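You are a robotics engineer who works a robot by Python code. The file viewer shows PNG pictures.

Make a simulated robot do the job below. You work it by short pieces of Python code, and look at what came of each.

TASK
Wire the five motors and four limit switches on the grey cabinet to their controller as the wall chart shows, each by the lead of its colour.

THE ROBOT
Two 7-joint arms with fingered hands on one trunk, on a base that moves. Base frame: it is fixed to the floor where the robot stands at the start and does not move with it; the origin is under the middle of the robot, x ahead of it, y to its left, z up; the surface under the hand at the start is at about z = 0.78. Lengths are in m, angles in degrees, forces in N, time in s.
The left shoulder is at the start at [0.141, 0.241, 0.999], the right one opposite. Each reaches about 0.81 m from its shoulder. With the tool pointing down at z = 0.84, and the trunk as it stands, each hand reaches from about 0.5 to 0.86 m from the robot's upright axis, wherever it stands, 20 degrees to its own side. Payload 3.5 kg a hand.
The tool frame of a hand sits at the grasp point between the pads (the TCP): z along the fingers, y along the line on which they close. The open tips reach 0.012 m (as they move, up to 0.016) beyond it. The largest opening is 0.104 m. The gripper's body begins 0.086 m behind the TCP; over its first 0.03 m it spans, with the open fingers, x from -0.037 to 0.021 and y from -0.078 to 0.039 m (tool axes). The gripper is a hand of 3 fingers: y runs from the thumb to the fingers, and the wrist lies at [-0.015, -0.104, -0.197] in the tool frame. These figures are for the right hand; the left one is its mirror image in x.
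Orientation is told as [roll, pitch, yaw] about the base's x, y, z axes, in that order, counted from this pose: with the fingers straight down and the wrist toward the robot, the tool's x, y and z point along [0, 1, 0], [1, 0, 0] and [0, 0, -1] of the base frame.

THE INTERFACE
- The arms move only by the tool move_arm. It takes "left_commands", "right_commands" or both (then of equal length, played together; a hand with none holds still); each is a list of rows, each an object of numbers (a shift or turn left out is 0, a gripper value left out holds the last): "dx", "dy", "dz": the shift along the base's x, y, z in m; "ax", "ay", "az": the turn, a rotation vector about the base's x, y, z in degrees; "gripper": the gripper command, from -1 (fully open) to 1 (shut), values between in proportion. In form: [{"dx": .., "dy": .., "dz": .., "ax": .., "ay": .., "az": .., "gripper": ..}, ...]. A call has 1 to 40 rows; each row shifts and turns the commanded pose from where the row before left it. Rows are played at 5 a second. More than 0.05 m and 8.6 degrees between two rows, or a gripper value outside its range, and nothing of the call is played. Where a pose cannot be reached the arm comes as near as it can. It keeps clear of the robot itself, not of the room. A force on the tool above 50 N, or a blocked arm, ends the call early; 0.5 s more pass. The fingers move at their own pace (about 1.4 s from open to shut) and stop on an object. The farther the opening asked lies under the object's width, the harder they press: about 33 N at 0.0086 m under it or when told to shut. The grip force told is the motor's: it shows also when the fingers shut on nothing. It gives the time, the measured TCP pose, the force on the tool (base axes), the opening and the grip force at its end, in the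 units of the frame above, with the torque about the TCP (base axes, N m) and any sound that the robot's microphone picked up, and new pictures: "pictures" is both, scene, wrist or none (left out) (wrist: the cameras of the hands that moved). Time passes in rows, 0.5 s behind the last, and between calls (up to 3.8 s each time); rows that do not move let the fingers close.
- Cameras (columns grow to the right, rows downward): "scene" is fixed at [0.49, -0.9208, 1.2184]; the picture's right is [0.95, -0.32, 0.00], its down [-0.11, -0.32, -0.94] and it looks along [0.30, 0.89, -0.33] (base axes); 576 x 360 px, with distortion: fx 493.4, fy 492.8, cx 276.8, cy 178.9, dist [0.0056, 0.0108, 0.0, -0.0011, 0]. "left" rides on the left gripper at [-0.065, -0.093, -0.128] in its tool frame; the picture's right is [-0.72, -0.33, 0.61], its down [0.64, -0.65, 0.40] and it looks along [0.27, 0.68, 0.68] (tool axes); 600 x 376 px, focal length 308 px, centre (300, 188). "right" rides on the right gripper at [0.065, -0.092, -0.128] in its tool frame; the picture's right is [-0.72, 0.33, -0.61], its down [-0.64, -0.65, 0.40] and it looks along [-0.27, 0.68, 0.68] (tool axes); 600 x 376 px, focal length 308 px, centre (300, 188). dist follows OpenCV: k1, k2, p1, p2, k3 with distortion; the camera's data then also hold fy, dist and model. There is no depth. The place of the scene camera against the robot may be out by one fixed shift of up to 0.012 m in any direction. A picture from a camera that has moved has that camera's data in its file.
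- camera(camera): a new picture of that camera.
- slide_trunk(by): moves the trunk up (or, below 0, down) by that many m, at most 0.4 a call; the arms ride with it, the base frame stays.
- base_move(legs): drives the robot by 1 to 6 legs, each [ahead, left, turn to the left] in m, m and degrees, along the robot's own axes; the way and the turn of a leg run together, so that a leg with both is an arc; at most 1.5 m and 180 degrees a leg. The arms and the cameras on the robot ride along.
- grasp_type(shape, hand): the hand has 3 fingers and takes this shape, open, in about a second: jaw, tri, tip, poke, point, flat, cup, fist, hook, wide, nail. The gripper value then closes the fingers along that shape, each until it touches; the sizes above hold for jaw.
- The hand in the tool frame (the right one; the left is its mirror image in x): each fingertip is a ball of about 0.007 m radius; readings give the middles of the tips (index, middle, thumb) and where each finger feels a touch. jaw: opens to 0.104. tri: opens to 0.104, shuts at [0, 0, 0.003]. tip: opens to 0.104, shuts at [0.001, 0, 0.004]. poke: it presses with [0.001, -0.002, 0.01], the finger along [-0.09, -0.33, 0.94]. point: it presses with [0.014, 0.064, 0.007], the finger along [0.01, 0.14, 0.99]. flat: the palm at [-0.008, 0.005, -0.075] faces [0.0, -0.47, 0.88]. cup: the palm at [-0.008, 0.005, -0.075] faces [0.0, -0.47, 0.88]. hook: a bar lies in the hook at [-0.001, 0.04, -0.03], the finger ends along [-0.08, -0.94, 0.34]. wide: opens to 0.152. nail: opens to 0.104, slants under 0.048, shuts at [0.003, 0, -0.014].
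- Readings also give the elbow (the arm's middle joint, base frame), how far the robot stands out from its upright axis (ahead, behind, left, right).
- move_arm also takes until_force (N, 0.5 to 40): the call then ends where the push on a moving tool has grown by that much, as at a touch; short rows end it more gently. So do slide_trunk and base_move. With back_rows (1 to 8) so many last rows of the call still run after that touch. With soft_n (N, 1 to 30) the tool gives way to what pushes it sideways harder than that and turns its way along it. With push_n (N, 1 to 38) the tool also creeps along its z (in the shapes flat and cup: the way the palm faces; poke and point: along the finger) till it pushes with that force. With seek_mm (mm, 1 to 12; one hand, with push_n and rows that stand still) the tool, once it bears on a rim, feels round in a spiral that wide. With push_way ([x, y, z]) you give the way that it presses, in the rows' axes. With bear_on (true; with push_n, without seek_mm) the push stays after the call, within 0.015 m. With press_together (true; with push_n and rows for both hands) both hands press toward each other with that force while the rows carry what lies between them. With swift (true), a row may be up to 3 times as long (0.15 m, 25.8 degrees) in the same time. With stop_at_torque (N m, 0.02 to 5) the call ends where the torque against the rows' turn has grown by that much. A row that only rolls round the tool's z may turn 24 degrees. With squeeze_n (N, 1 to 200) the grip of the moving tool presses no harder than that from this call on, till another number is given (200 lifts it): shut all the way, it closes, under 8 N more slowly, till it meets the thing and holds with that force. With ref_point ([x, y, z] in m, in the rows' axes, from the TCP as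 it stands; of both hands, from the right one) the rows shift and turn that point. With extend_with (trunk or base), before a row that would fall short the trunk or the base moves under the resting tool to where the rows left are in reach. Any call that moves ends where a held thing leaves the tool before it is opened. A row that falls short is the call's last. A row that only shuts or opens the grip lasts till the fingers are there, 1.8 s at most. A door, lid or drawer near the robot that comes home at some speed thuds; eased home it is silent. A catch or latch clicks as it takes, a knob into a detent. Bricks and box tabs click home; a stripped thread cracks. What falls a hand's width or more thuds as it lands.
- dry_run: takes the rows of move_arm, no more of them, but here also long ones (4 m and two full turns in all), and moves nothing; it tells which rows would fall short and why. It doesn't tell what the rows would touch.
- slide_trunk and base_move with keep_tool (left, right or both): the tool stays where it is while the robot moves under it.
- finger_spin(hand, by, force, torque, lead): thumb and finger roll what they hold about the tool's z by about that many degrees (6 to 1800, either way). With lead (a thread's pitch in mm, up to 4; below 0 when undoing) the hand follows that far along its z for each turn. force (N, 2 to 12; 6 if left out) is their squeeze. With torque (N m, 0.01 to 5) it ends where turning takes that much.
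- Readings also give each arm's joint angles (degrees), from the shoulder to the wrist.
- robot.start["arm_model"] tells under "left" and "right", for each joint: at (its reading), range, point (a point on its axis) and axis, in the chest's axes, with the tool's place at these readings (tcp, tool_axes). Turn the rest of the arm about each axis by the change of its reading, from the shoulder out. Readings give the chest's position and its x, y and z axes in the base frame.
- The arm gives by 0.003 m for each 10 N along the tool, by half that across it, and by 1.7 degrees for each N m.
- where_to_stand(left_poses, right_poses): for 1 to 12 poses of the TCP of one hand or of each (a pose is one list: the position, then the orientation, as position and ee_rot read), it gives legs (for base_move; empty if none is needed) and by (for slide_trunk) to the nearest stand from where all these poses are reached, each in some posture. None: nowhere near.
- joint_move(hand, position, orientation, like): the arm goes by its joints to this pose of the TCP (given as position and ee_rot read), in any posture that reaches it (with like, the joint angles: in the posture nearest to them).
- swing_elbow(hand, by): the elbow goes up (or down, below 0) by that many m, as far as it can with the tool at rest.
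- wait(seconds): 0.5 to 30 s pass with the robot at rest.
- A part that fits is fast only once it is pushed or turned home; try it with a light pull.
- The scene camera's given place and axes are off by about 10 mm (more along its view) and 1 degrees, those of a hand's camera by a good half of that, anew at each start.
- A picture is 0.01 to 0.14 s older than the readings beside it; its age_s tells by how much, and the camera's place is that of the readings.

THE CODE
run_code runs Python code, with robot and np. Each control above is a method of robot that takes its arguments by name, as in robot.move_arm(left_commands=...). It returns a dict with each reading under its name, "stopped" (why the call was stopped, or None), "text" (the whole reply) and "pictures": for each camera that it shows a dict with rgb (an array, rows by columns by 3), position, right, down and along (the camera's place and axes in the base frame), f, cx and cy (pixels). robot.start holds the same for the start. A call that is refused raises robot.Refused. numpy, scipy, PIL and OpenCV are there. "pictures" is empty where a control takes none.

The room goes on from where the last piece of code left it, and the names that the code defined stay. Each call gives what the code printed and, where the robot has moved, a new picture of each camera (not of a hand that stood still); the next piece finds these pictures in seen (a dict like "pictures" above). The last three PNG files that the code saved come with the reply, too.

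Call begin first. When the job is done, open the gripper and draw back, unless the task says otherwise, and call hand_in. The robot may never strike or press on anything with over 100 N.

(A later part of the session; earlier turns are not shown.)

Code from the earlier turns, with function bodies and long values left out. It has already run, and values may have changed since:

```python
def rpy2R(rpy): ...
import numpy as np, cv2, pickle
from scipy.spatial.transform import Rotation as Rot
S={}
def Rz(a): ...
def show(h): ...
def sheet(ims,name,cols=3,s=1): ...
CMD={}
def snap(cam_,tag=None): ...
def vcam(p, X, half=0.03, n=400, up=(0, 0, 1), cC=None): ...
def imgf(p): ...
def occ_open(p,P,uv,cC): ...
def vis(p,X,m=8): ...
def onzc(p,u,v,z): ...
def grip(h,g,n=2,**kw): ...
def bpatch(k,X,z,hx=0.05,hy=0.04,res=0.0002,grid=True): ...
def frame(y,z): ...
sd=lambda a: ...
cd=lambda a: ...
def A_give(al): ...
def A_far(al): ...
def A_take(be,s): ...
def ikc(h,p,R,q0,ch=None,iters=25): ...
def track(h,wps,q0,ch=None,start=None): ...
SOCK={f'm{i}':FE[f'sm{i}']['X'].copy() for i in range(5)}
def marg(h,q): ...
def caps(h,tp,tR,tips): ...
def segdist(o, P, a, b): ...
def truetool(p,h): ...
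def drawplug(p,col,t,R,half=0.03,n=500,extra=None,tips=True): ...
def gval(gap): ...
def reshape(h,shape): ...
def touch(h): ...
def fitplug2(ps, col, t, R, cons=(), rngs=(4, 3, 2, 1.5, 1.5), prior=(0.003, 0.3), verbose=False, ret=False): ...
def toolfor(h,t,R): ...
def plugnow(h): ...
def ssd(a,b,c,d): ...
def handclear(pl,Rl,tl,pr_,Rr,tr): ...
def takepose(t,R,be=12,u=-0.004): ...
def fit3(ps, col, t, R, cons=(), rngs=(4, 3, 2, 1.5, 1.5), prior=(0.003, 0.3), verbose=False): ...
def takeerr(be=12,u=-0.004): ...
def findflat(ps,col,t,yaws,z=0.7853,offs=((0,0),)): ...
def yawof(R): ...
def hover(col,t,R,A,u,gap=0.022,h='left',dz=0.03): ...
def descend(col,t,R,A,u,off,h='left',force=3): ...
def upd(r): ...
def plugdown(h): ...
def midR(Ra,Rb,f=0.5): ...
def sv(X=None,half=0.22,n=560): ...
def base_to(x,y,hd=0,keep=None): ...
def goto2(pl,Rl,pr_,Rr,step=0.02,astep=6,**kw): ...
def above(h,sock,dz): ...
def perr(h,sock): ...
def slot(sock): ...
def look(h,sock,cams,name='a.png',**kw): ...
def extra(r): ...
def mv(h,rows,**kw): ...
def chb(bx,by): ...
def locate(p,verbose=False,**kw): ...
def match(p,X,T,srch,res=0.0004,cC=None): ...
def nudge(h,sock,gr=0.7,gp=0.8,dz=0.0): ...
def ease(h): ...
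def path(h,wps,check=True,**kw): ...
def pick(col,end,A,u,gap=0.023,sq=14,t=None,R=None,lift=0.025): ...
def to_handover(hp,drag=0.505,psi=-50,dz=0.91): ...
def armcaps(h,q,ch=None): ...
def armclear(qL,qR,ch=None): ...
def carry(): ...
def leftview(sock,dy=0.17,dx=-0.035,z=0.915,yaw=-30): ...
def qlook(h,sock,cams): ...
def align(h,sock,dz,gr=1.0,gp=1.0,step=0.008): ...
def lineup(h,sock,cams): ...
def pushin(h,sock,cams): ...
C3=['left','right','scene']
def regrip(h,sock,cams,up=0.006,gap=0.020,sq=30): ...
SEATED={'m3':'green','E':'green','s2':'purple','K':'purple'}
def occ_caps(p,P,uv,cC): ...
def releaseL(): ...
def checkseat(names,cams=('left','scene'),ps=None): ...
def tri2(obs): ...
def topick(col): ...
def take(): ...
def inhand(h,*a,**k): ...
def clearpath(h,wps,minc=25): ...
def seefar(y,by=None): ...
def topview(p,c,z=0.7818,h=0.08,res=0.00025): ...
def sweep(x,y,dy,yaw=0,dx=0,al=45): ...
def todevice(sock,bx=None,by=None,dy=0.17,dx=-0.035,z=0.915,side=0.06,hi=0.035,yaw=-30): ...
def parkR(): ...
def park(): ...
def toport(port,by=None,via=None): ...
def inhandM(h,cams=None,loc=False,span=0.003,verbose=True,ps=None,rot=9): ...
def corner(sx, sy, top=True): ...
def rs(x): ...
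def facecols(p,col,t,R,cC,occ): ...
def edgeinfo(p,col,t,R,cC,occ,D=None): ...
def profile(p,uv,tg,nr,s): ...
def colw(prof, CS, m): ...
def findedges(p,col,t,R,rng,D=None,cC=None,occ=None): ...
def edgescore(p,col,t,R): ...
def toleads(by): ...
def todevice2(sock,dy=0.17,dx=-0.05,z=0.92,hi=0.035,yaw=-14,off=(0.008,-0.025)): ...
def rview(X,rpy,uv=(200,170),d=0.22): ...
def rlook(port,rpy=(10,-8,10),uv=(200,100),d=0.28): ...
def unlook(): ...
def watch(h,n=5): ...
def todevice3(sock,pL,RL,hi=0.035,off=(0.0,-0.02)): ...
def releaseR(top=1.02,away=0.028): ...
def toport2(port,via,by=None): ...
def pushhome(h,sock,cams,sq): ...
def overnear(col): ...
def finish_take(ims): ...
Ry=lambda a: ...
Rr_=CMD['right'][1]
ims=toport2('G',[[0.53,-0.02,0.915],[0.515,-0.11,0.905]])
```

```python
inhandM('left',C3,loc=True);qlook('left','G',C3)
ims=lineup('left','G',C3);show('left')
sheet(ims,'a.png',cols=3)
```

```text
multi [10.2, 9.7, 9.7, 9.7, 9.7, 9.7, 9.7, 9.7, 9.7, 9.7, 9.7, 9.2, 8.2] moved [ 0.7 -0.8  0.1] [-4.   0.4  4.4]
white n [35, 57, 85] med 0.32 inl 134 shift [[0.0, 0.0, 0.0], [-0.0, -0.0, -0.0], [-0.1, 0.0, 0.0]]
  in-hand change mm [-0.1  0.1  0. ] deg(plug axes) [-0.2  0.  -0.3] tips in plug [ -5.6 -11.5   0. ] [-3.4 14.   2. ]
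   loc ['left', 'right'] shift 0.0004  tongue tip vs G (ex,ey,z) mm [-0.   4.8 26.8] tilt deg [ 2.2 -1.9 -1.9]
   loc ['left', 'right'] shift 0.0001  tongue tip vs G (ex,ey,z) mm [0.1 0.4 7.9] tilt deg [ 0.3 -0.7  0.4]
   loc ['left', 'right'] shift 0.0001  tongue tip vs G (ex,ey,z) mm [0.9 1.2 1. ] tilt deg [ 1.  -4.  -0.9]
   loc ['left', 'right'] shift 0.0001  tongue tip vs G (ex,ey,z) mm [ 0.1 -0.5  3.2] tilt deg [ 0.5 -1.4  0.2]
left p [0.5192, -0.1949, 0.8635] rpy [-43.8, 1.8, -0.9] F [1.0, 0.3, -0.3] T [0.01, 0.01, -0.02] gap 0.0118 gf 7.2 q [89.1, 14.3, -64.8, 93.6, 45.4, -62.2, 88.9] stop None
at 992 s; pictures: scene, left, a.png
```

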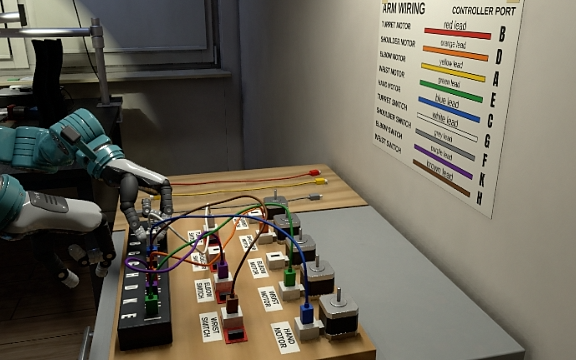

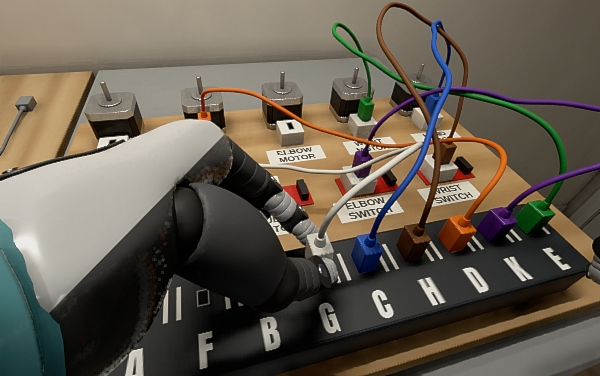

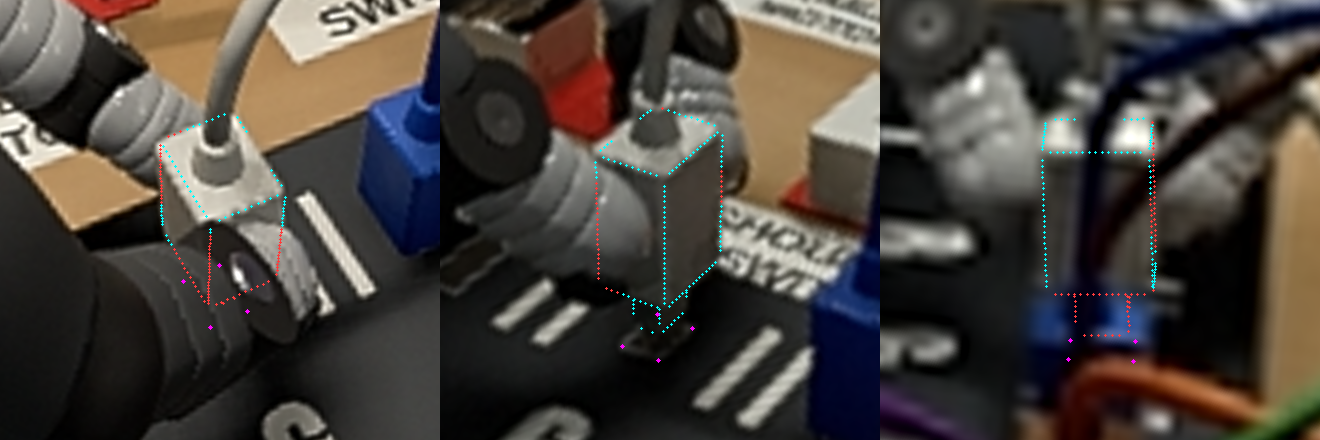

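```python
r=mv('left',[dict(dz=-0.001)]*9,until_force=5);show('left');print(S['left_fingertips'])
i2,e,a=qlook('left','G',C3);sheet(i2,'a.png',cols=3)
```

```text
left p [0.5208, -0.1929, 0.8575] rpy [-43.9, 1.8, -0.8] F [1.4, 1.0, 4.4] T [-0.02, -0.01, -0.02] gap 0.0116 gf 14.5 q [88.3, 14.6, -64.9, 93.6, 45.0, -61.6, 88.7] stop None
[[-0.0015, 0.0125, 0.003], [0.0081, -0.0034, -0.0588], [-0.0008, -0.0119, 0.0031]]
   loc ['left', 'right'] shift 0.0001  tongue tip vs G (ex,ey,z) mm [ 0.5  0.5 -1.7] tilt deg [-0.6 -0.2  2.4]
at 995 s; pictures: scene, left, a.png
```

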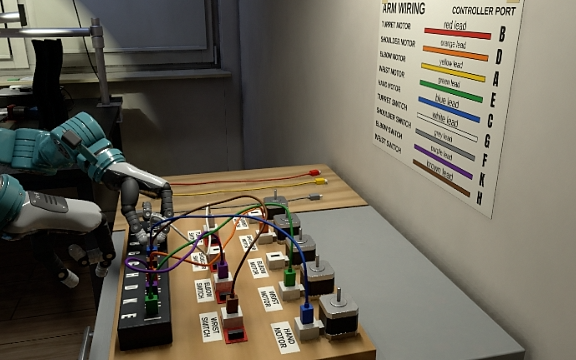

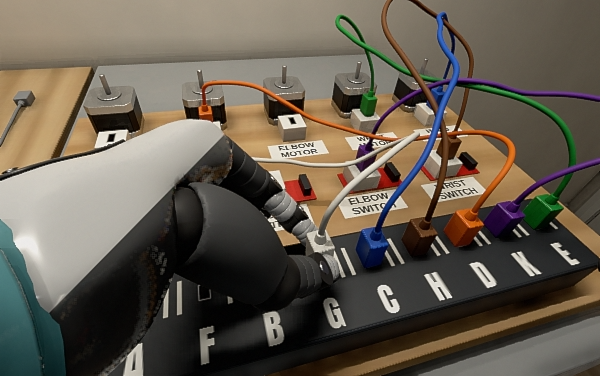

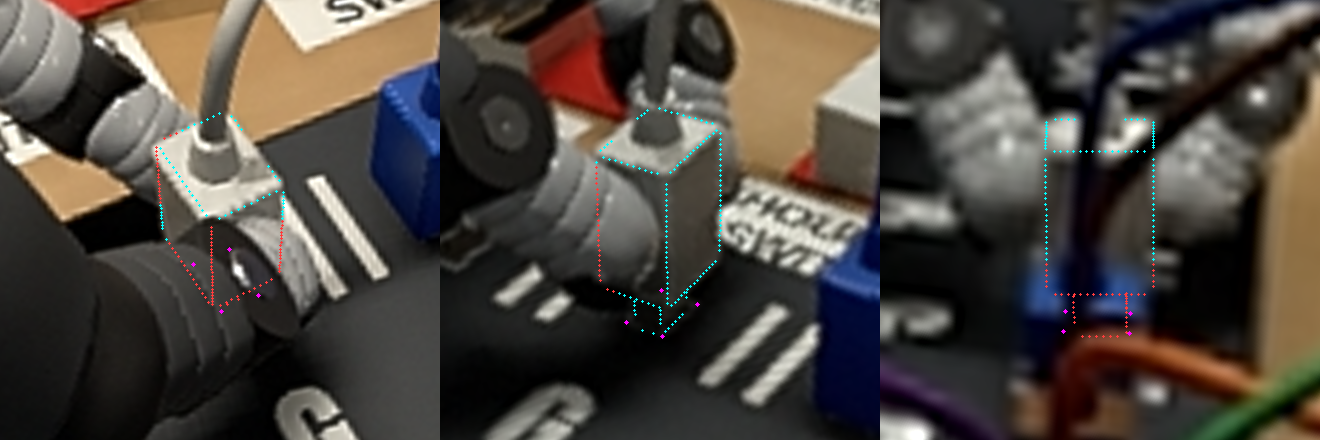

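```python
i2,ok=pushhome('left','G',C3,22);sheet(i2,'a.png',cols=3);print(S['left_fingertips'],touch('left'))
```

```text
left p [0.5216, -0.1934, 0.8576] rpy [-44.0, 1.8, -0.8] F [1.4, 0.8, 7.5] T [-0.03, -0.01, -0.01] gap 0.0113 gf 22.0 q [88.1, 14.5, -64.8, 93.4, 44.9, -61.4, 88.6] stop None
   loc ['left', 'right'] shift 0.0001  tongue tip vs G (ex,ey,z) mm [ 0.4  0.5 -2. ] tilt deg [0.7 1.  2.5]
  extra {'heard': 'snap'}
left p [0.5202, -0.194, 0.8496] rpy [-44.4, 1.5, -1.1] F [1.1, 0.5, 12.7] T [-0.03, -0.02, 0.01] gap 0.0113 gf 21.8 q [87.1, 14.7, -65.0, 93.5, 44.0, -60.4, 88.5] stop None
   loc ['left', 'right'] shift 0.0  tongue tip vs G (ex,ey,z) mm [ 0.6  0.3 -8.1] tilt deg [ 1.  -0.4  2.6]
SNAP
[[-0.0015, 0.0125, 0.003], [0.0081, -0.0034, -0.0588], [-0.0008, -0.0119, 0.0031]] [[-0.0006, 0.0081, 0.0033], None, [-0.0015, -0.0074, 0.0023]]
at 998 s; pictures: scene, left, a.png
```

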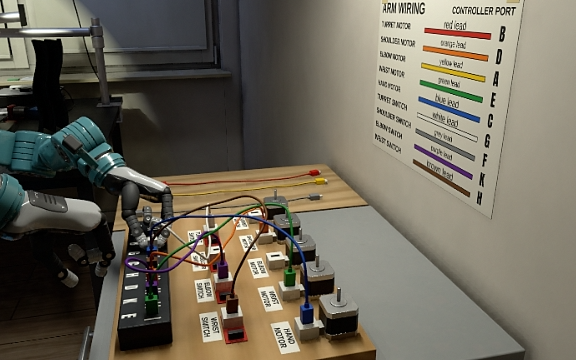

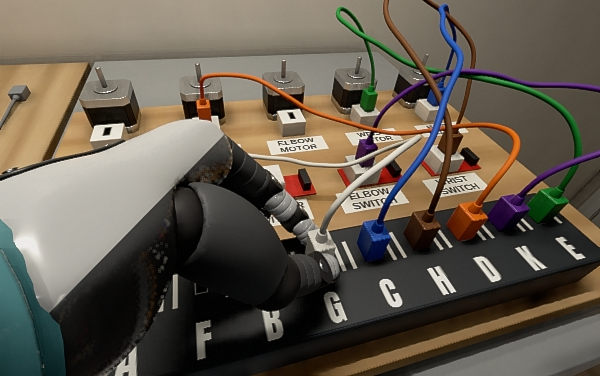

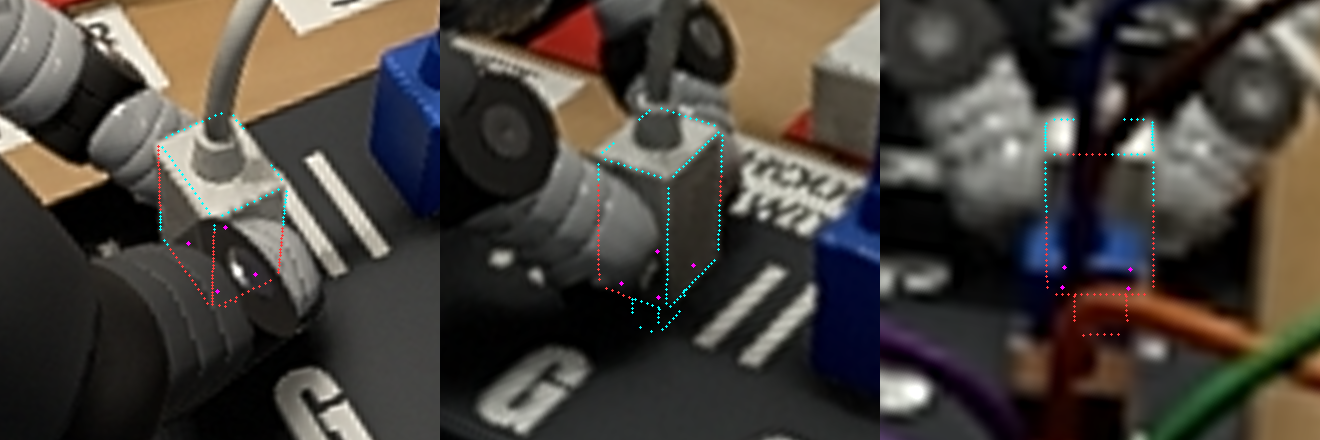

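```python
SEATED['G']='white';releaseL()
ims=checkseat(['G','s0'],cams=('left','right','scene'));sheet(ims,'c.png',cols=6)
prv=snap('right');locate(prv)
path('left',[(np.array([0.56,-0.05,0.93]),rpy2R([-40,0,-25]))],step=0.015);upd(robot.wait(seconds=0.5))
plv=snap('left');locate(plv);psn=snap('scene')
X=SOCK['s1']+[0,0,0.02]
sheet([vcam(q,X,0.11,600)[0] for q in(plv,prv,psn)],'a.png',cols=3)
```

```text
left p [0.5195, -0.1936, 0.8519] rpy [-43.9, 1.8, -0.9] F [1.4, 0.0, 2.1] T [0.01, -0.02, 0.04] gap 0.0108 gf 21.5 q [87.4, 14.5, -64.8, 93.5, 44.4, -61.3, 88.5] stop None
left p [0.515, -0.1231, 0.8908] rpy [-43.8, 2.0, -0.9] F [0.3, 0.6, 0.8] T [0.04, -0.02, 0.01] gap 0.0243 gf 0.1 q [90.2, 25.7, -60.1, 102.4, 53.9, -64.8, 85.2] stop None
G white offset mm [-0.   0.2 -0.2] tilt [-2.6 -1.   0.8] inl 178
s0 white offset mm [ 0.2 -0.2 -0.5] tilt [ 2.9 -1.5  0.1] inl 178
at 1008 s; pictures: scene, left, a.png
```

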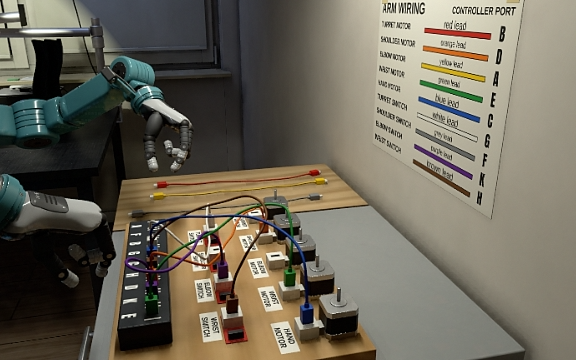

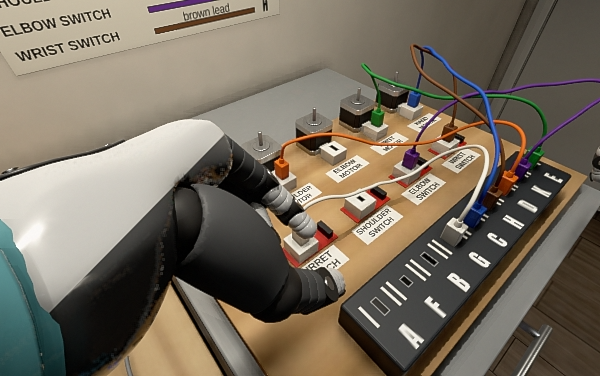

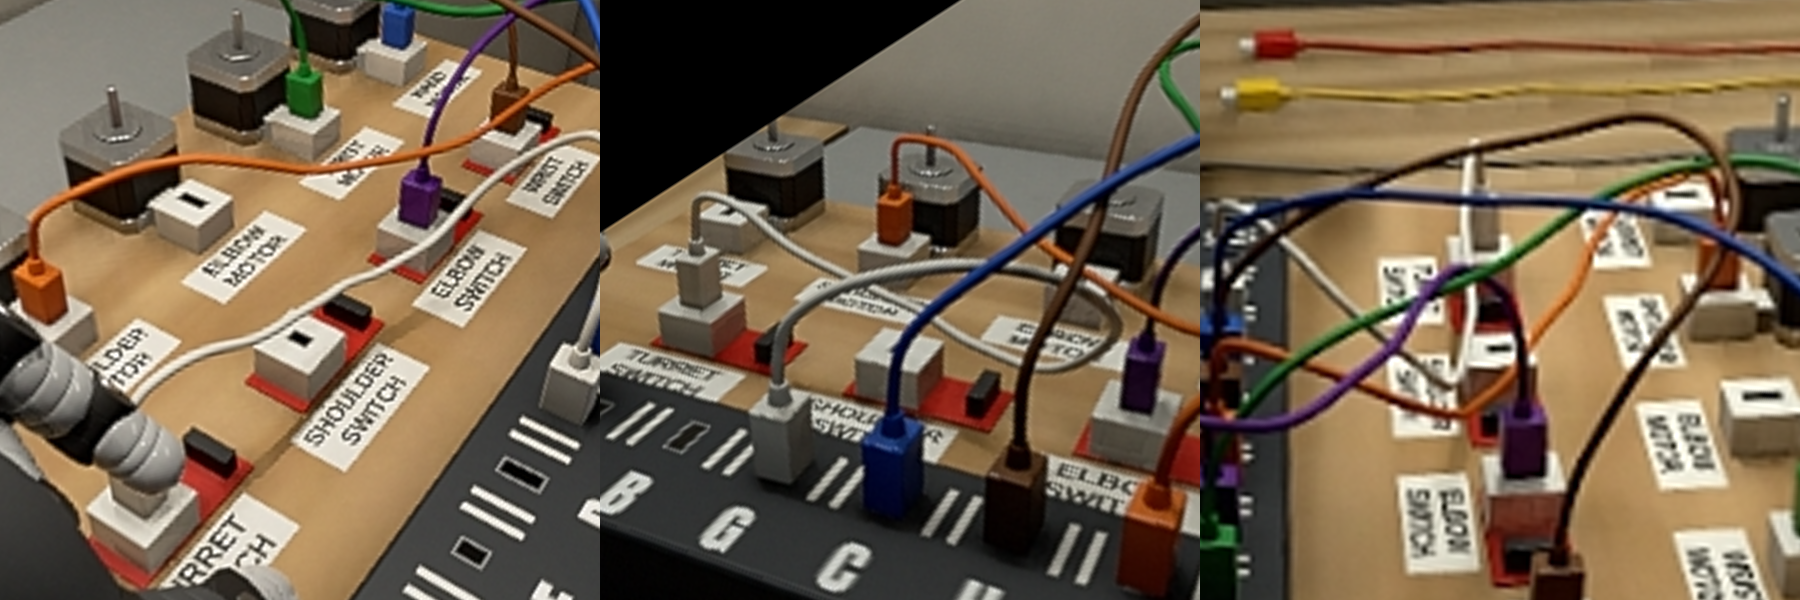

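```python
unlook();toleads(0.14)
t2,R2=overnear('red')
ims=pick('red','n',A_give(38),0.003,gap=0.022,t=t2,R=R2);sheet(ims,'a.png',cols=3)
```

```text
right p [0.2858, -0.5683, 1.0508] rpy [0.3, -20.2, 0.2] F [0.9, -1.3, -1.0] T [0.0, -0.01, -0.02] gap 0.0211 gf 0.2 q [148.4, 106.9, -69.9, 120.7, 96.6, -89.0, 14.6] stop None
base [-0.0101, 0.1495, -0.9] None
left p [0.6723, 0.2793, 0.9789] rpy [-40.2, -0.1, -25.4] F [0.3, 0.1, -0.4] T [-0.02, 0.02, -0.01] gap 0.0243 gf 0.1 q [102.4, 33.1, -48.4, 65.1, 98.5, -78.4, 18.6] stop None
right p [0.3862, -0.3365, 1.0509] rpy [0.2, -19.9, -0.3] F [-0.2, -0.5, 0.7] T [-0.01, 0.01, -0.01] gap 0.0211 gf 0.0 q [148.1, 107.2, -70.5, 121.2, 96.2, -88.5, 14.5] stop None
left p [0.571, 0.2491, 0.8548] rpy [38.1, -0.3, -95.0] F [1.0, -0.6, -0.5] T [0.0, 0.01, 0.0] gap 0.0243 gf 0.0 q [86.8, 50.1, -58.9, 120.8, 73.9, -58.2, -40.0] stop None
[0.3407, 0.5954, 0.9335]
red n [124] med 0.37
[0.5704 0.2473 0.7853] 175.3 [0.5693 0.2501 0.7853] 175.0
red n [124] med 0.31
flat-prev [-0.1 -0.4  0. ] yaw 175.0 free-flat [ 0.1 -0.  -0.1] true-cmd [-0.3 -1.1 -1. ]
left p [0.5659, 0.2474, 0.7928] rpy [38.1, -0.2, -94.9] F [1.3, -0.6, -0.2] T [0.05, -0.02, -0.04] gap 0.0232 gf 0.1 q [79.3, 51.0, -63.3, 121.3, 65.5, -50.9, -40.1] stop None
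[None, None, [-0.0025, -0.0225, 0.0118]]
tips z [np.float64(0.7886), np.float64(0.7889)]
left p [0.5655, 0.2475, 0.7928] rpy [38.1, -0.3, -94.9] F [0.2, 0.5, 1.5] T [0.02, 0.01, -0.01] gap 0.0116 gf 5.8 q [79.3, 51.1, -63.2, 121.4, 65.6, -50.9, -40.1] stop None
left p [0.565, 0.2489, 0.8173] rpy [38.1, -0.3, -94.9] F [-0.1, -0.4, 0.3] T [0.03, 0.01, -0.04] gap 0.0116 gf 6.1 q [82.1, 51.1, -61.7, 122.1, 68.5, -53.7, -39.5] stop None
[[-0.0018, 0.0066, 0.0043], None, [0.0, -0.0086, 0.0034]]
red n [84] med 0.22 inl 67 shift [[0.0, -0.0, -0.0]]
  in-hand change mm [-1.6 -0.7 -3.7] deg(plug axes) [-1.  -1.5  0.7] tips in plug [-1.1 12.2  0.8] [ -1.8 -13.2   1.8]
at 1029 s; pictures: scene, right, left, a.png
```

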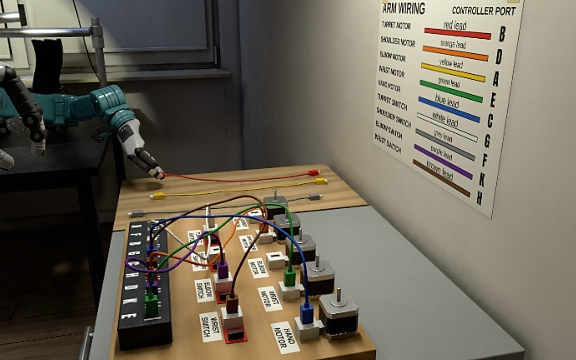

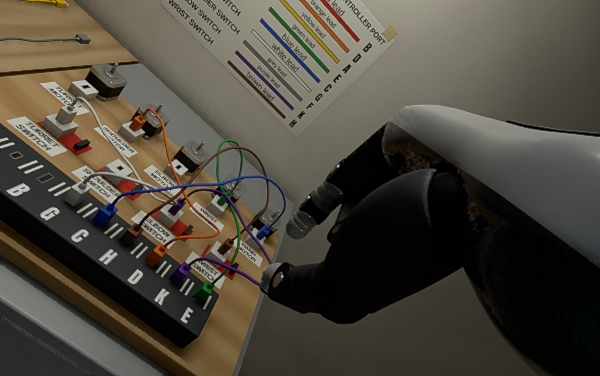

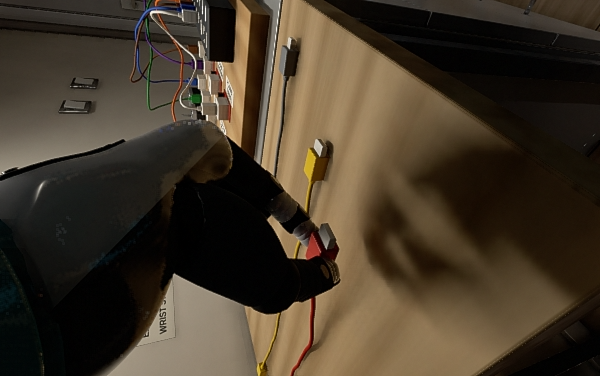

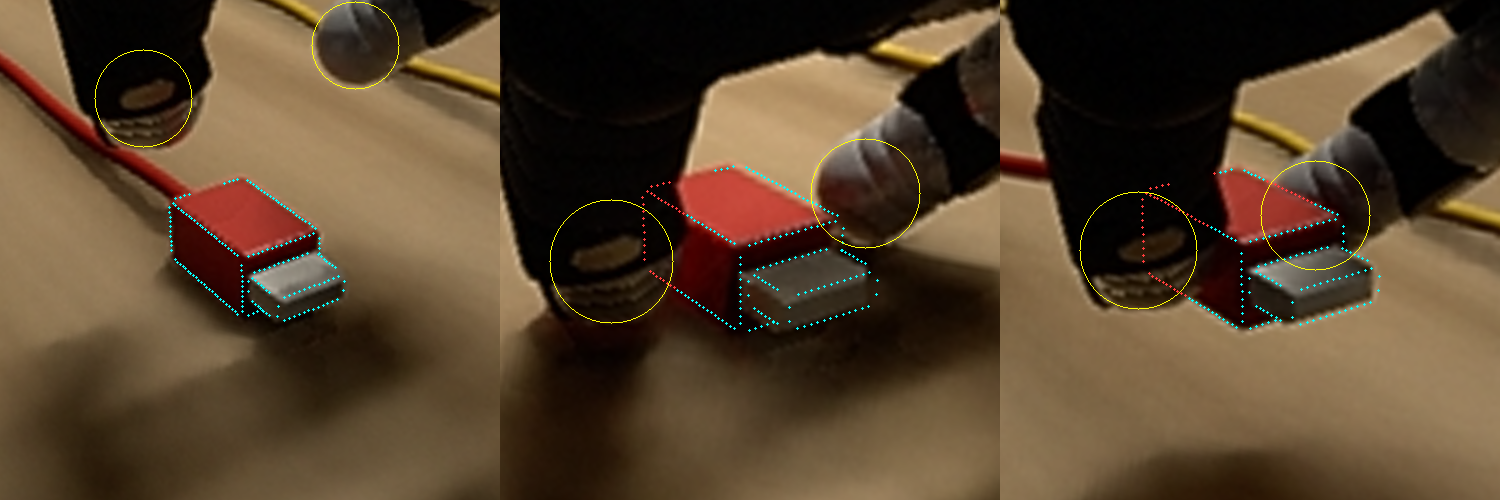

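```python
ims=to_handover([0.525,0.24,0.93],drag=0.51,dz=0.92)
sheet(ims+[sv(np.array([0.7,0.2,0.85]),0.3,600)],'a.png',cols=3)
```

```text
left p [0.525, 0.2396, 0.9338] rpy [39.6, -0.9, -140.4] F [-0.5, -0.2, -0.7] T [0.02, -0.03, 0.02] gap 0.0111 gf 6.5 q [92.9, 43.4, -48.3, 102.3, 119.5, -81.5, -92.6] stop None
right p [0.5276, 0.1784, 0.9305] rpy [28.2, 89.8, -33.7] F [-0.2, -0.1, 0.4] T [-0.03, 0.01, 0.01] gap 0.024 gf 0.2 q [108.3, 24.5, -81.0, 77.2, 135.5, -76.7, 110.7] stop None
elbow [0.413, -0.2014, 0.9971]
red n [83, 59] med 0.26 inl 110 shift [[0.1, -0.2, 0.0], [-0.1, 0.3, 0.0]]
  in-hand change mm [0.2 0.9 1. ] deg(plug axes) [ 0.4 -2.3  0.5] tips in plug [-0.1 11.3  1.3] [ -0.6 -12.7   2.6]
at 1043 s; pictures: scene, right, left, b.png, a.png
```

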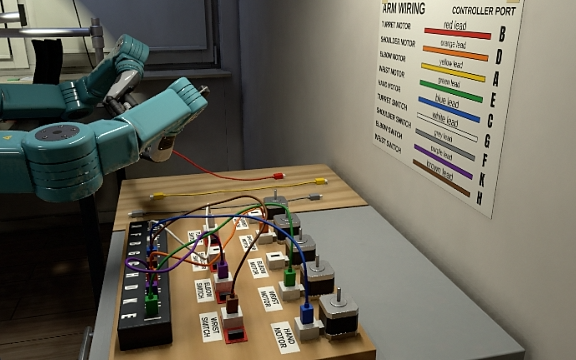

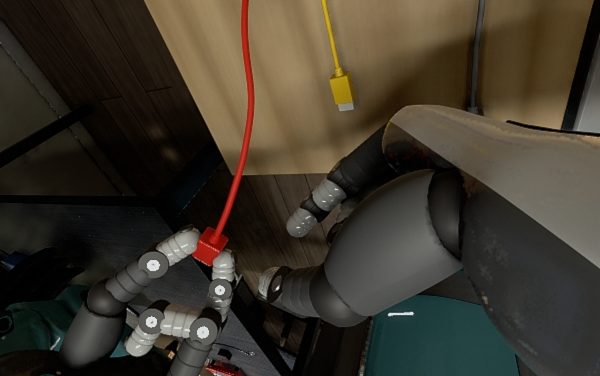

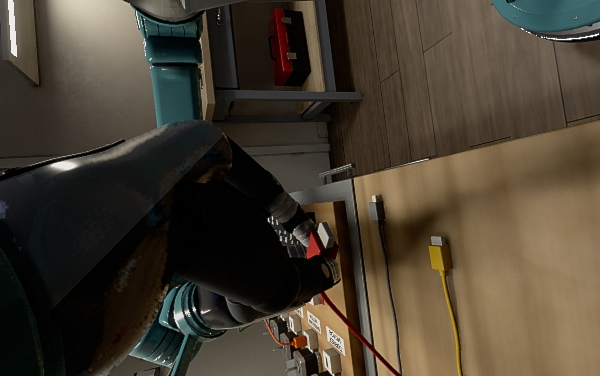

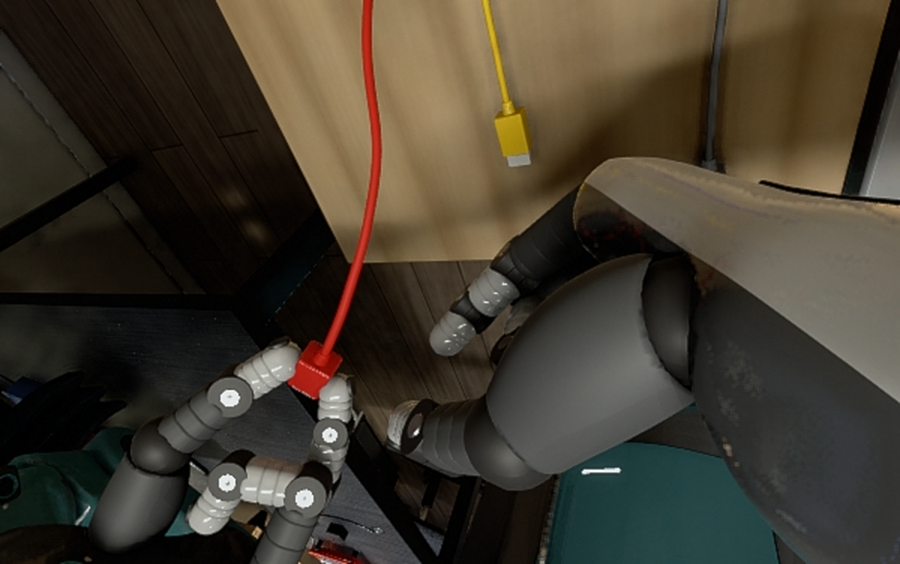

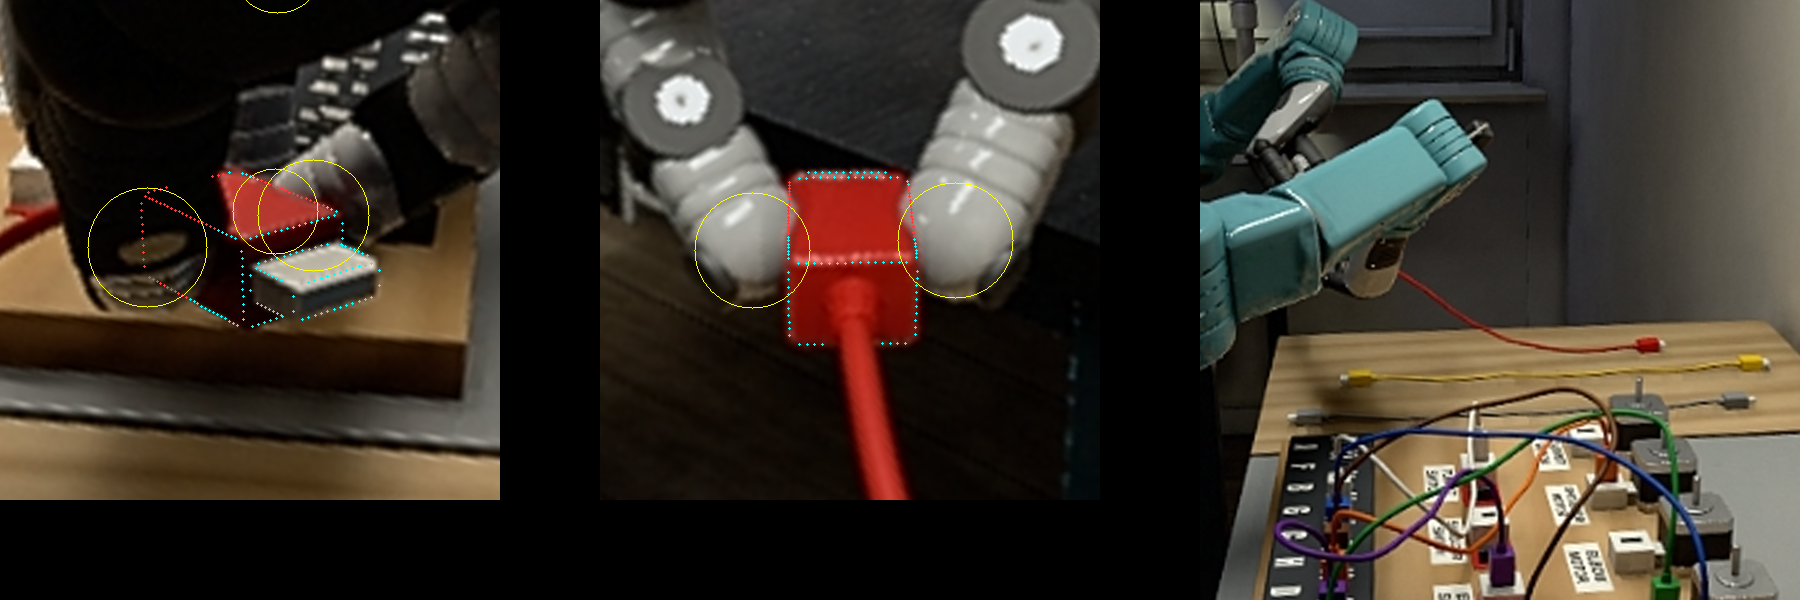

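```python
takeerr.__defaults__=(12,-0.0055)
ims=take();sheet(ims,'a.png',cols=2)
p=seefar(0.20,by=0.13);print(S['right_fingertips'])
```

```text
right tips in plug [-44.8  37.7 -15.8] [-42.7  37.3  23.7]
red n [82, 67] med 0.26 inl 120 shift [[0.3, -0.1, -0.3], [-0.4, 0.1, 0.3]]
  in-hand change mm [0.3 0.1 0.5] deg(plug axes) [0.3 0.4 1.5] tips in plug [ 0.8 11.2  1.4] [ -0.4 -12.8   2.8]
  right tips in plug [-21.   14.3 -20.6] [-20.7  14.   19. ]
red n [85, 53] med 0.18 inl 111 shift [[0.3, -0.2, -0.3], [-0.3, 0.2, 0.3]]
  in-hand change mm [ 0.5 -0.3 -0.1] deg(plug axes) [-2.   0.  -2.2] tips in plug [ 0.7 11.5  1.5] [ -0.2 -12.8   3.1]
  right tips in plug [ -8.3   2.1 -18.7] [-7.8  0.2 20.8]
err [-0.5994  2.4747 -0.5503]
red n [83, 51] med 0.29 inl 99 shift [[0.2, -0.1, -0.4], [-0.2, 0.1, 0.4]]
  in-hand change mm [-0.2 -0.2 -0.2] deg(plug axes) [0.8 1.5 3.3] tips in plug [ 1.1 11.6  1.3] [ -0.3 -12.4   3.1]
  right tips in plug [ -5.7   1.8 -19.1] [-6.3  0.5 20.5]
right p [0.5316, 0.2303, 0.9274] rpy [-152.8, 88.1, 146.4] F [-0.9, -1.1, 0.4] T [0.0, -0.02, -0.02] gap 0.0061 gf 10.0 q [107.3, 14.8, -81.6, 68.3, 136.2, -76.0, 109.8] stop None
[[0.0004, 0.005, 0.0037], None, [-0.0002, -0.0065, 0.0033]] [[0.0018, 0.0092, 0.0043], [-0.0091, -0.0034, -0.0559], [0.0008, -0.0128, 0.0034]]
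right p [0.5317, 0.2304, 0.9277] rpy [-153.6, 87.9, 145.5] F [0.2, 0.8, -0.6] T [0.0, 0.05, -0.02] gap 0.0061 gf 10.1 q [107.3, 14.8, -81.5, 68.2, 136.2, -76.0, 109.8] stop None
[[0.0018, 0.0092, 0.0043], [-0.0088, -0.0024, -0.0589], [0.0008, -0.0128, 0.0034]]
multi [9.7, 9.6, 9.5, 9.4, 8.7, 7.5, 7.5, 6.3, 6.1, 5.8, 4.8, 4.4, 3.9] moved [ 0.  -1.8 -0.1] [-1.5 -1.  -2.1]
red n [71, 57] med 0.21 inl 117 shift [[0.1, 0.0, -0.1], [-0.1, -0.0, 0.1]]
  in-hand change mm [ 0.1 -0.1 -0.2] deg(plug axes) [-0.2 -0.1  0.5] tips in plug [ -4.7  -0.3 -11. ] [-5.6 -0.2 11. ]
  arm clearance (54, 0, 3)
base [0.0733, 0.1225, -0.8] None
  arm clearance (57, 9, 14)
left p [0.7607, 0.2299, 0.8652] rpy [44.9, -0.2, -90.0] F [-0.1, 0.9, -0.3] T [0.01, 0.0, 0.01] gap 0.0249 gf 0.1 q [88.9, 39.6, -58.9, 99.8, 69.1, -54.3, -50.1] stop None
right p [0.5324, 0.2309, 0.9264] rpy [-154.7, 88.0, 144.7] F [0.1, 0.2, -0.2] T [-0.02, 0.06, -0.01] gap 0.007 gf 10.2 q [108.0, 20.7, -83.6, 92.0, 133.6, -62.4, 121.8] stop None
[[0.0006, 0.0097, 0.0055], [-0.0088, -0.0024, -0.0589], [0.0002, -0.011, 0.0018]]
at 1062 s; pictures: scene, right, left, a.png, b.png
```

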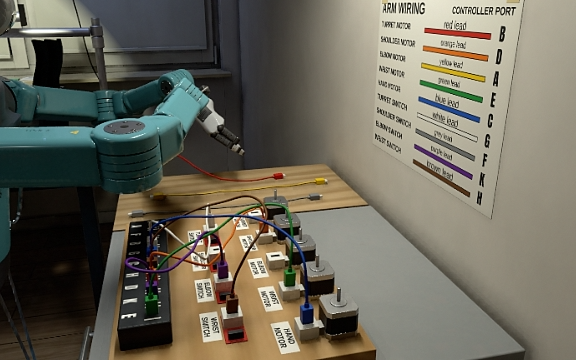

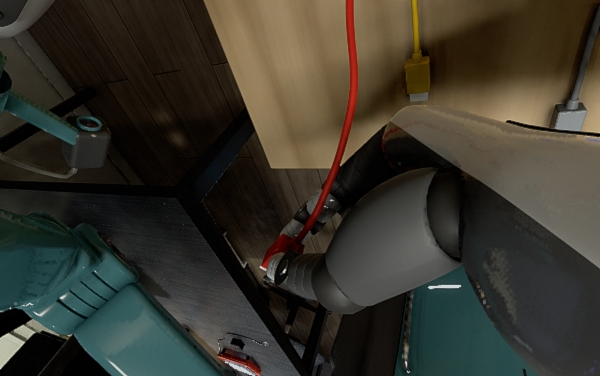

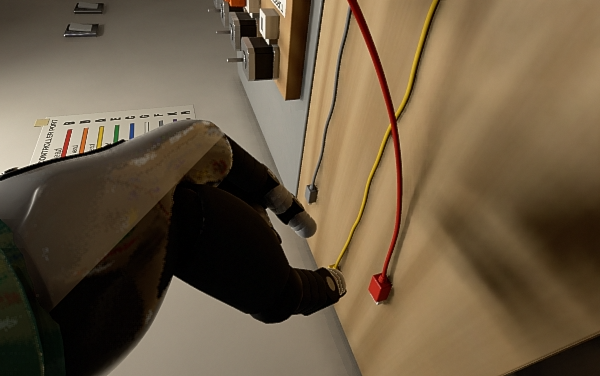

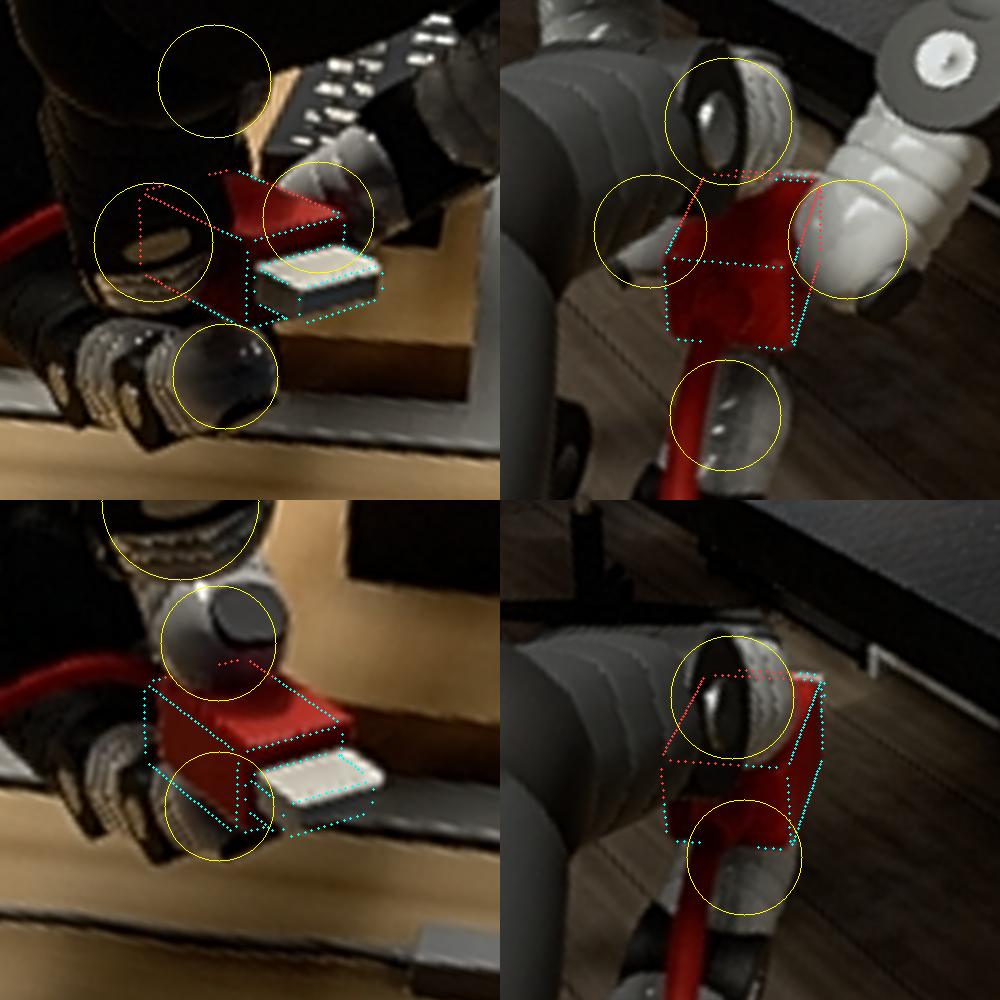

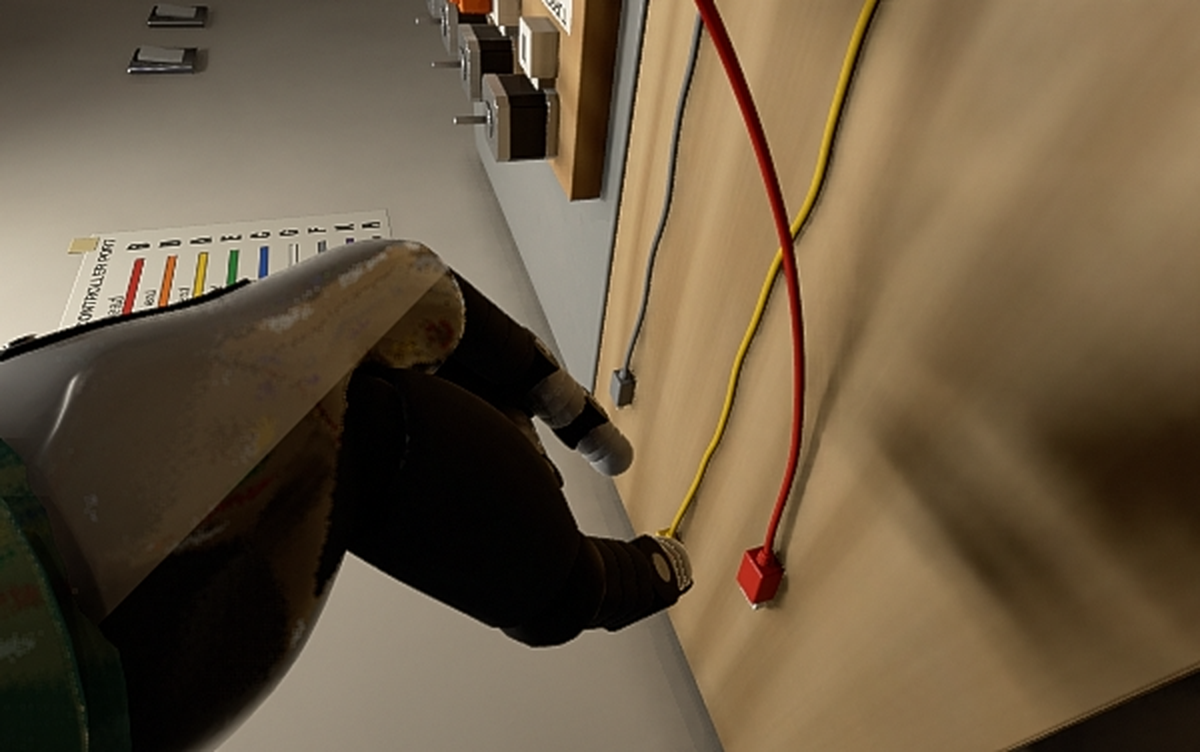

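```python
t,R=findflat([p],'red',onzc(p,380,288,0.7865),(-10,5,20))
path('left',[(t+[-0.03,0,0.06],R@A_far(50))])
ims=pick('red','f',A_far(50),-0.005,gap=0.022,sq=15,t=t,R=R)
sheet(ims,'a.png',cols=3);show('right');print(S['left_fingertips'])
```

```text
scores [np.float64(11.7), np.float64(11.7), np.float64(11.7)] [0.862  0.2152 0.7853] 3.8
red n [108] med 0.38
flat-prev [-1.1  1.8  0. ] yaw 3.2 free-flat [ 0.3 -0.1 -0. ] true-cmd [ 2.6  0.4 -0.4]
left p [0.8534, 0.2161, 0.7906] rpy [50.0, 0.2, -86.7] F [0.1, 0.2, 0.4] T [-0.01, -0.03, 0.04] gap 0.0214 gf 0.1 q [85.6, 26.8, -62.7, 73.9, 65.3, -39.4, -63.8] stop None
[[-0.0034, 0.0203, 0.0131], None, [-0.0039, -0.0234, 0.0122]]
tips z [np.float64(0.7883), np.float64(0.7894)]
left p [0.8528, 0.2163, 0.7906] rpy [50.0, 0.1, -86.7] F [1.6, -0.4, 2.0] T [-0.03, 0.0, -0.01] gap 0.0101 gf 7.2 q [85.6, 26.8, -62.7, 73.9, 65.3, -39.4, -63.8] stop None
left p [0.8523, 0.2179, 0.8152] rpy [49.8, 0.2, -86.7] F [0.1, 0.3, 0.6] T [-0.01, -0.03, 0.0] gap 0.0081 gf 6.3 q [87.8, 27.3, -61.9, 75.3, 65.8, -42.3, -62.6] stop None
[[-0.0015, 0.0058, 0.0038], None, [-0.0001, -0.0095, 0.0029]]
red n [37] med 0.19 inl 34 shift [[0.0, -0.0, -0.0]]
  in-hand change mm [-0.5 -2.4 -2.7] deg(plug axes) [ 2.7 -3.9  6.9] tips in plug [ -5.1 -12.4   1. ] [-2.7 12.6  1.4]
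right p [0.5324, 0.2309, 0.9264] rpy [-154.7, 88.1, 144.9] F [0.4, -0.1, 0.4] T [-0.02, 0.0, 0.03] gap 0.0076 gf 9.5 q [108.0, 20.7, -83.6, 92.0, 133.5, -62.4, 121.8] stop None
[[-0.0008, 0.0103, 0.0046], [0.0084, -0.0009, -0.0592], [0.0, -0.0148, 0.0031]]
at 1071 s; pictures: scene, left, a.png
```

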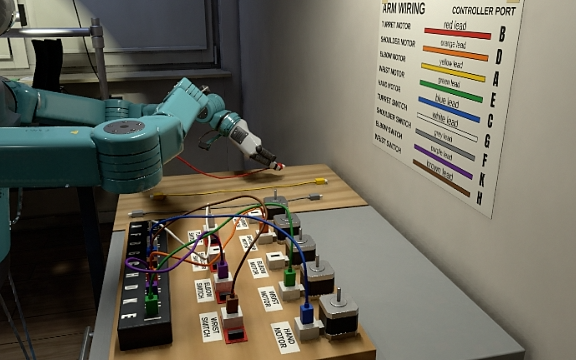

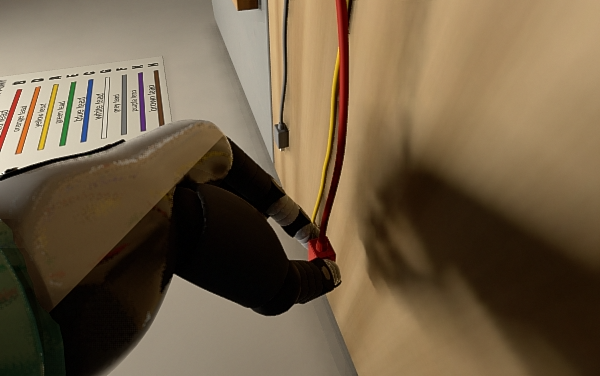

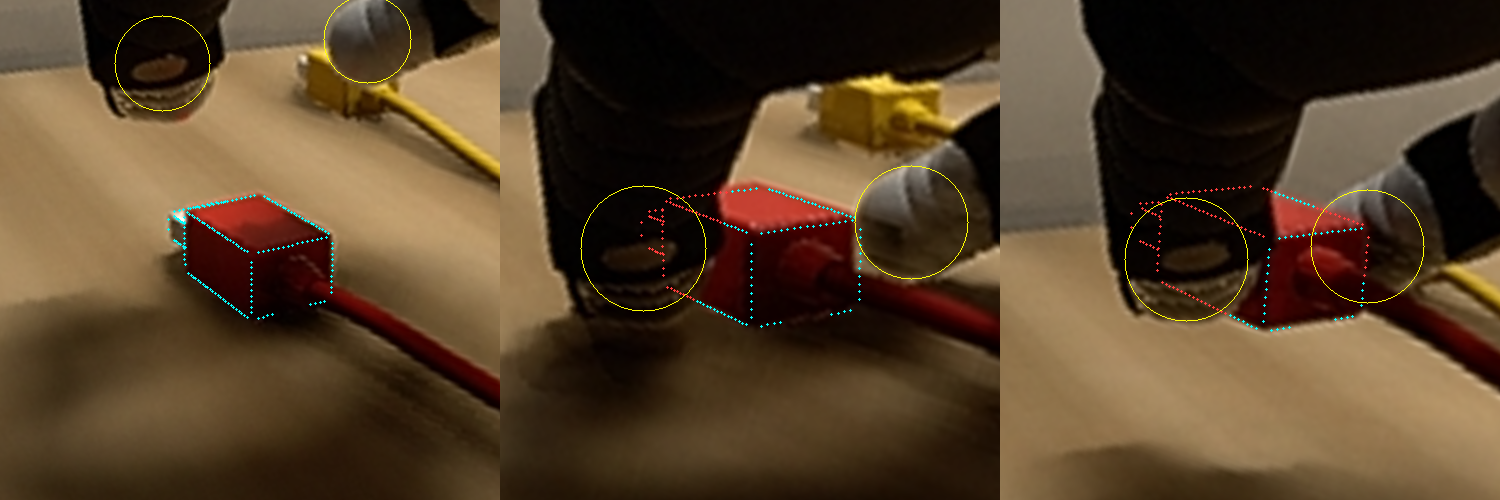

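```python
def carry2():
    i0=carry()
    upd(robot.swing_elbow(hand='right',by=0.12))
    ims=inhandM('right',['left','right'],loc=True);inhandM('left',['left','right'],loc=True);ims+=inhandM('left',['left','right'],loc=True)
    sheet(ims,'a.png',cols=2);sheet(i0,'b.png',cols=3)
    show('left');show('right');print(S['left_fingertips'],S['right_fingertips'])
carry2()
```

```text
(58, 9, 2)
(152, 2, 2)
(172, 2, 8)
(126, 0, 8)
left p [0.6313, 0.2735, 0.9502] rpy [-44.1, -6.6, -26.3] F [0.4, -0.2, 0.4] T [-0.02, -0.02, -0.03] gap 0.0098 gf 7.4 q [81.4, 56.2, -39.2, 106.8, 104.7, -63.7, 29.8] stop None
right p [0.6341, 0.0935, 0.9618] rpy [12.5, 0.3, 82.9] F [0.1, 0.1, -0.9] T [-0.01, 0.0, -0.01] gap 0.0076 gf 9.6 q [112.3, 19.0, -63.6, 72.4, 111.1, -88.7, -20.6] stop None
multi [11.3, 11.3, 11.3, 11.3, 11.3, 11.3, 11.1, 10.8, 10.4, 9.0, 8.1, 6.6, 6.4] moved [0.6 0.5 0.3] [ 1.6 -4.7 -1.1]
red n [79, 63] med 0.21 inl 117 shift [[-0.0, -0.0, -0.0], [0.8, 0.0, 0.0]]
  in-hand change mm [-0.  0.  0.] deg(plug axes) [ 0.  -0.1  0. ] tips in plug [ -5.8  -0.7 -10.5] [-6.4  0.7 11.4]
multi [10.8, 10.6, 10.4, 10.4, 10.3, 10.3, 10.2, 10.2, 10.2, 9.0, 7.9, 6.2, 5.1] moved [0.2 1.7 1.2] [-1.8  2.4 -3.7]
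red n [31, 89] med 0.26 inl 98 shift [[0.0, -0.0, 0.0], [-0.5, 0.1, 0.0]]
  in-hand change mm [0.  0.  0.1] deg(plug axes) [-0.2 -0.8  0.1] tips in plug [ -5.9 -11.3   1.6] [-5.6 14.5  1.9]
multi [10.2, 10.1, 10.1, 10.0, 10.0, 10.0, 10.0, 10.0, 10.0, 9.2, 8.1, 7.7, 7.6] moved [ 0.  -0.1 -0. ] [0.  0.  0.1]
red n [31, 86] med 0.25 inl 101 shift [[0.0, -0.0, -0.0], [-0.5, 0.1, 0.0]]
  in-hand change mm [0.  0.1 0. ] deg(plug axes) [ 0.3 -0.2 -0. ] tips in plug [ -5.9 -11.3   1.7] [-5.5 14.5  1.8]
left p [0.632, 0.2736, 0.9516] rpy [-44.1, -6.7, -26.4] F [0.7, -0.3, 0.5] T [0.06, 0.05, -0.03] gap 0.0098 gf 6.8 q [81.6, 56.3, -39.3, 106.9, 104.8, -63.6, 29.8] stop None
right p [0.6342, 0.0936, 0.9622] rpy [12.5, 0.4, 82.9] F [0.2, -0.7, -0.4] T [-0.03, 0.05, 0.02] gap 0.0076 gf 10.4 q [142.9, 18.9, -117.2, 72.7, 158.0, -66.2, -42.7] stop None
[[-0.0008, 0.0107, 0.004], [0.0084, -0.0009, -0.0592], [-0.0011, -0.0151, 0.0028]] [[0.0025, 0.0096, 0.0045], [-0.0088, -0.0024, -0.0589], [0.0011, -0.0121, 0.0019]]
at 1087 s; pictures: scene, right, left, a.png, b.png
```

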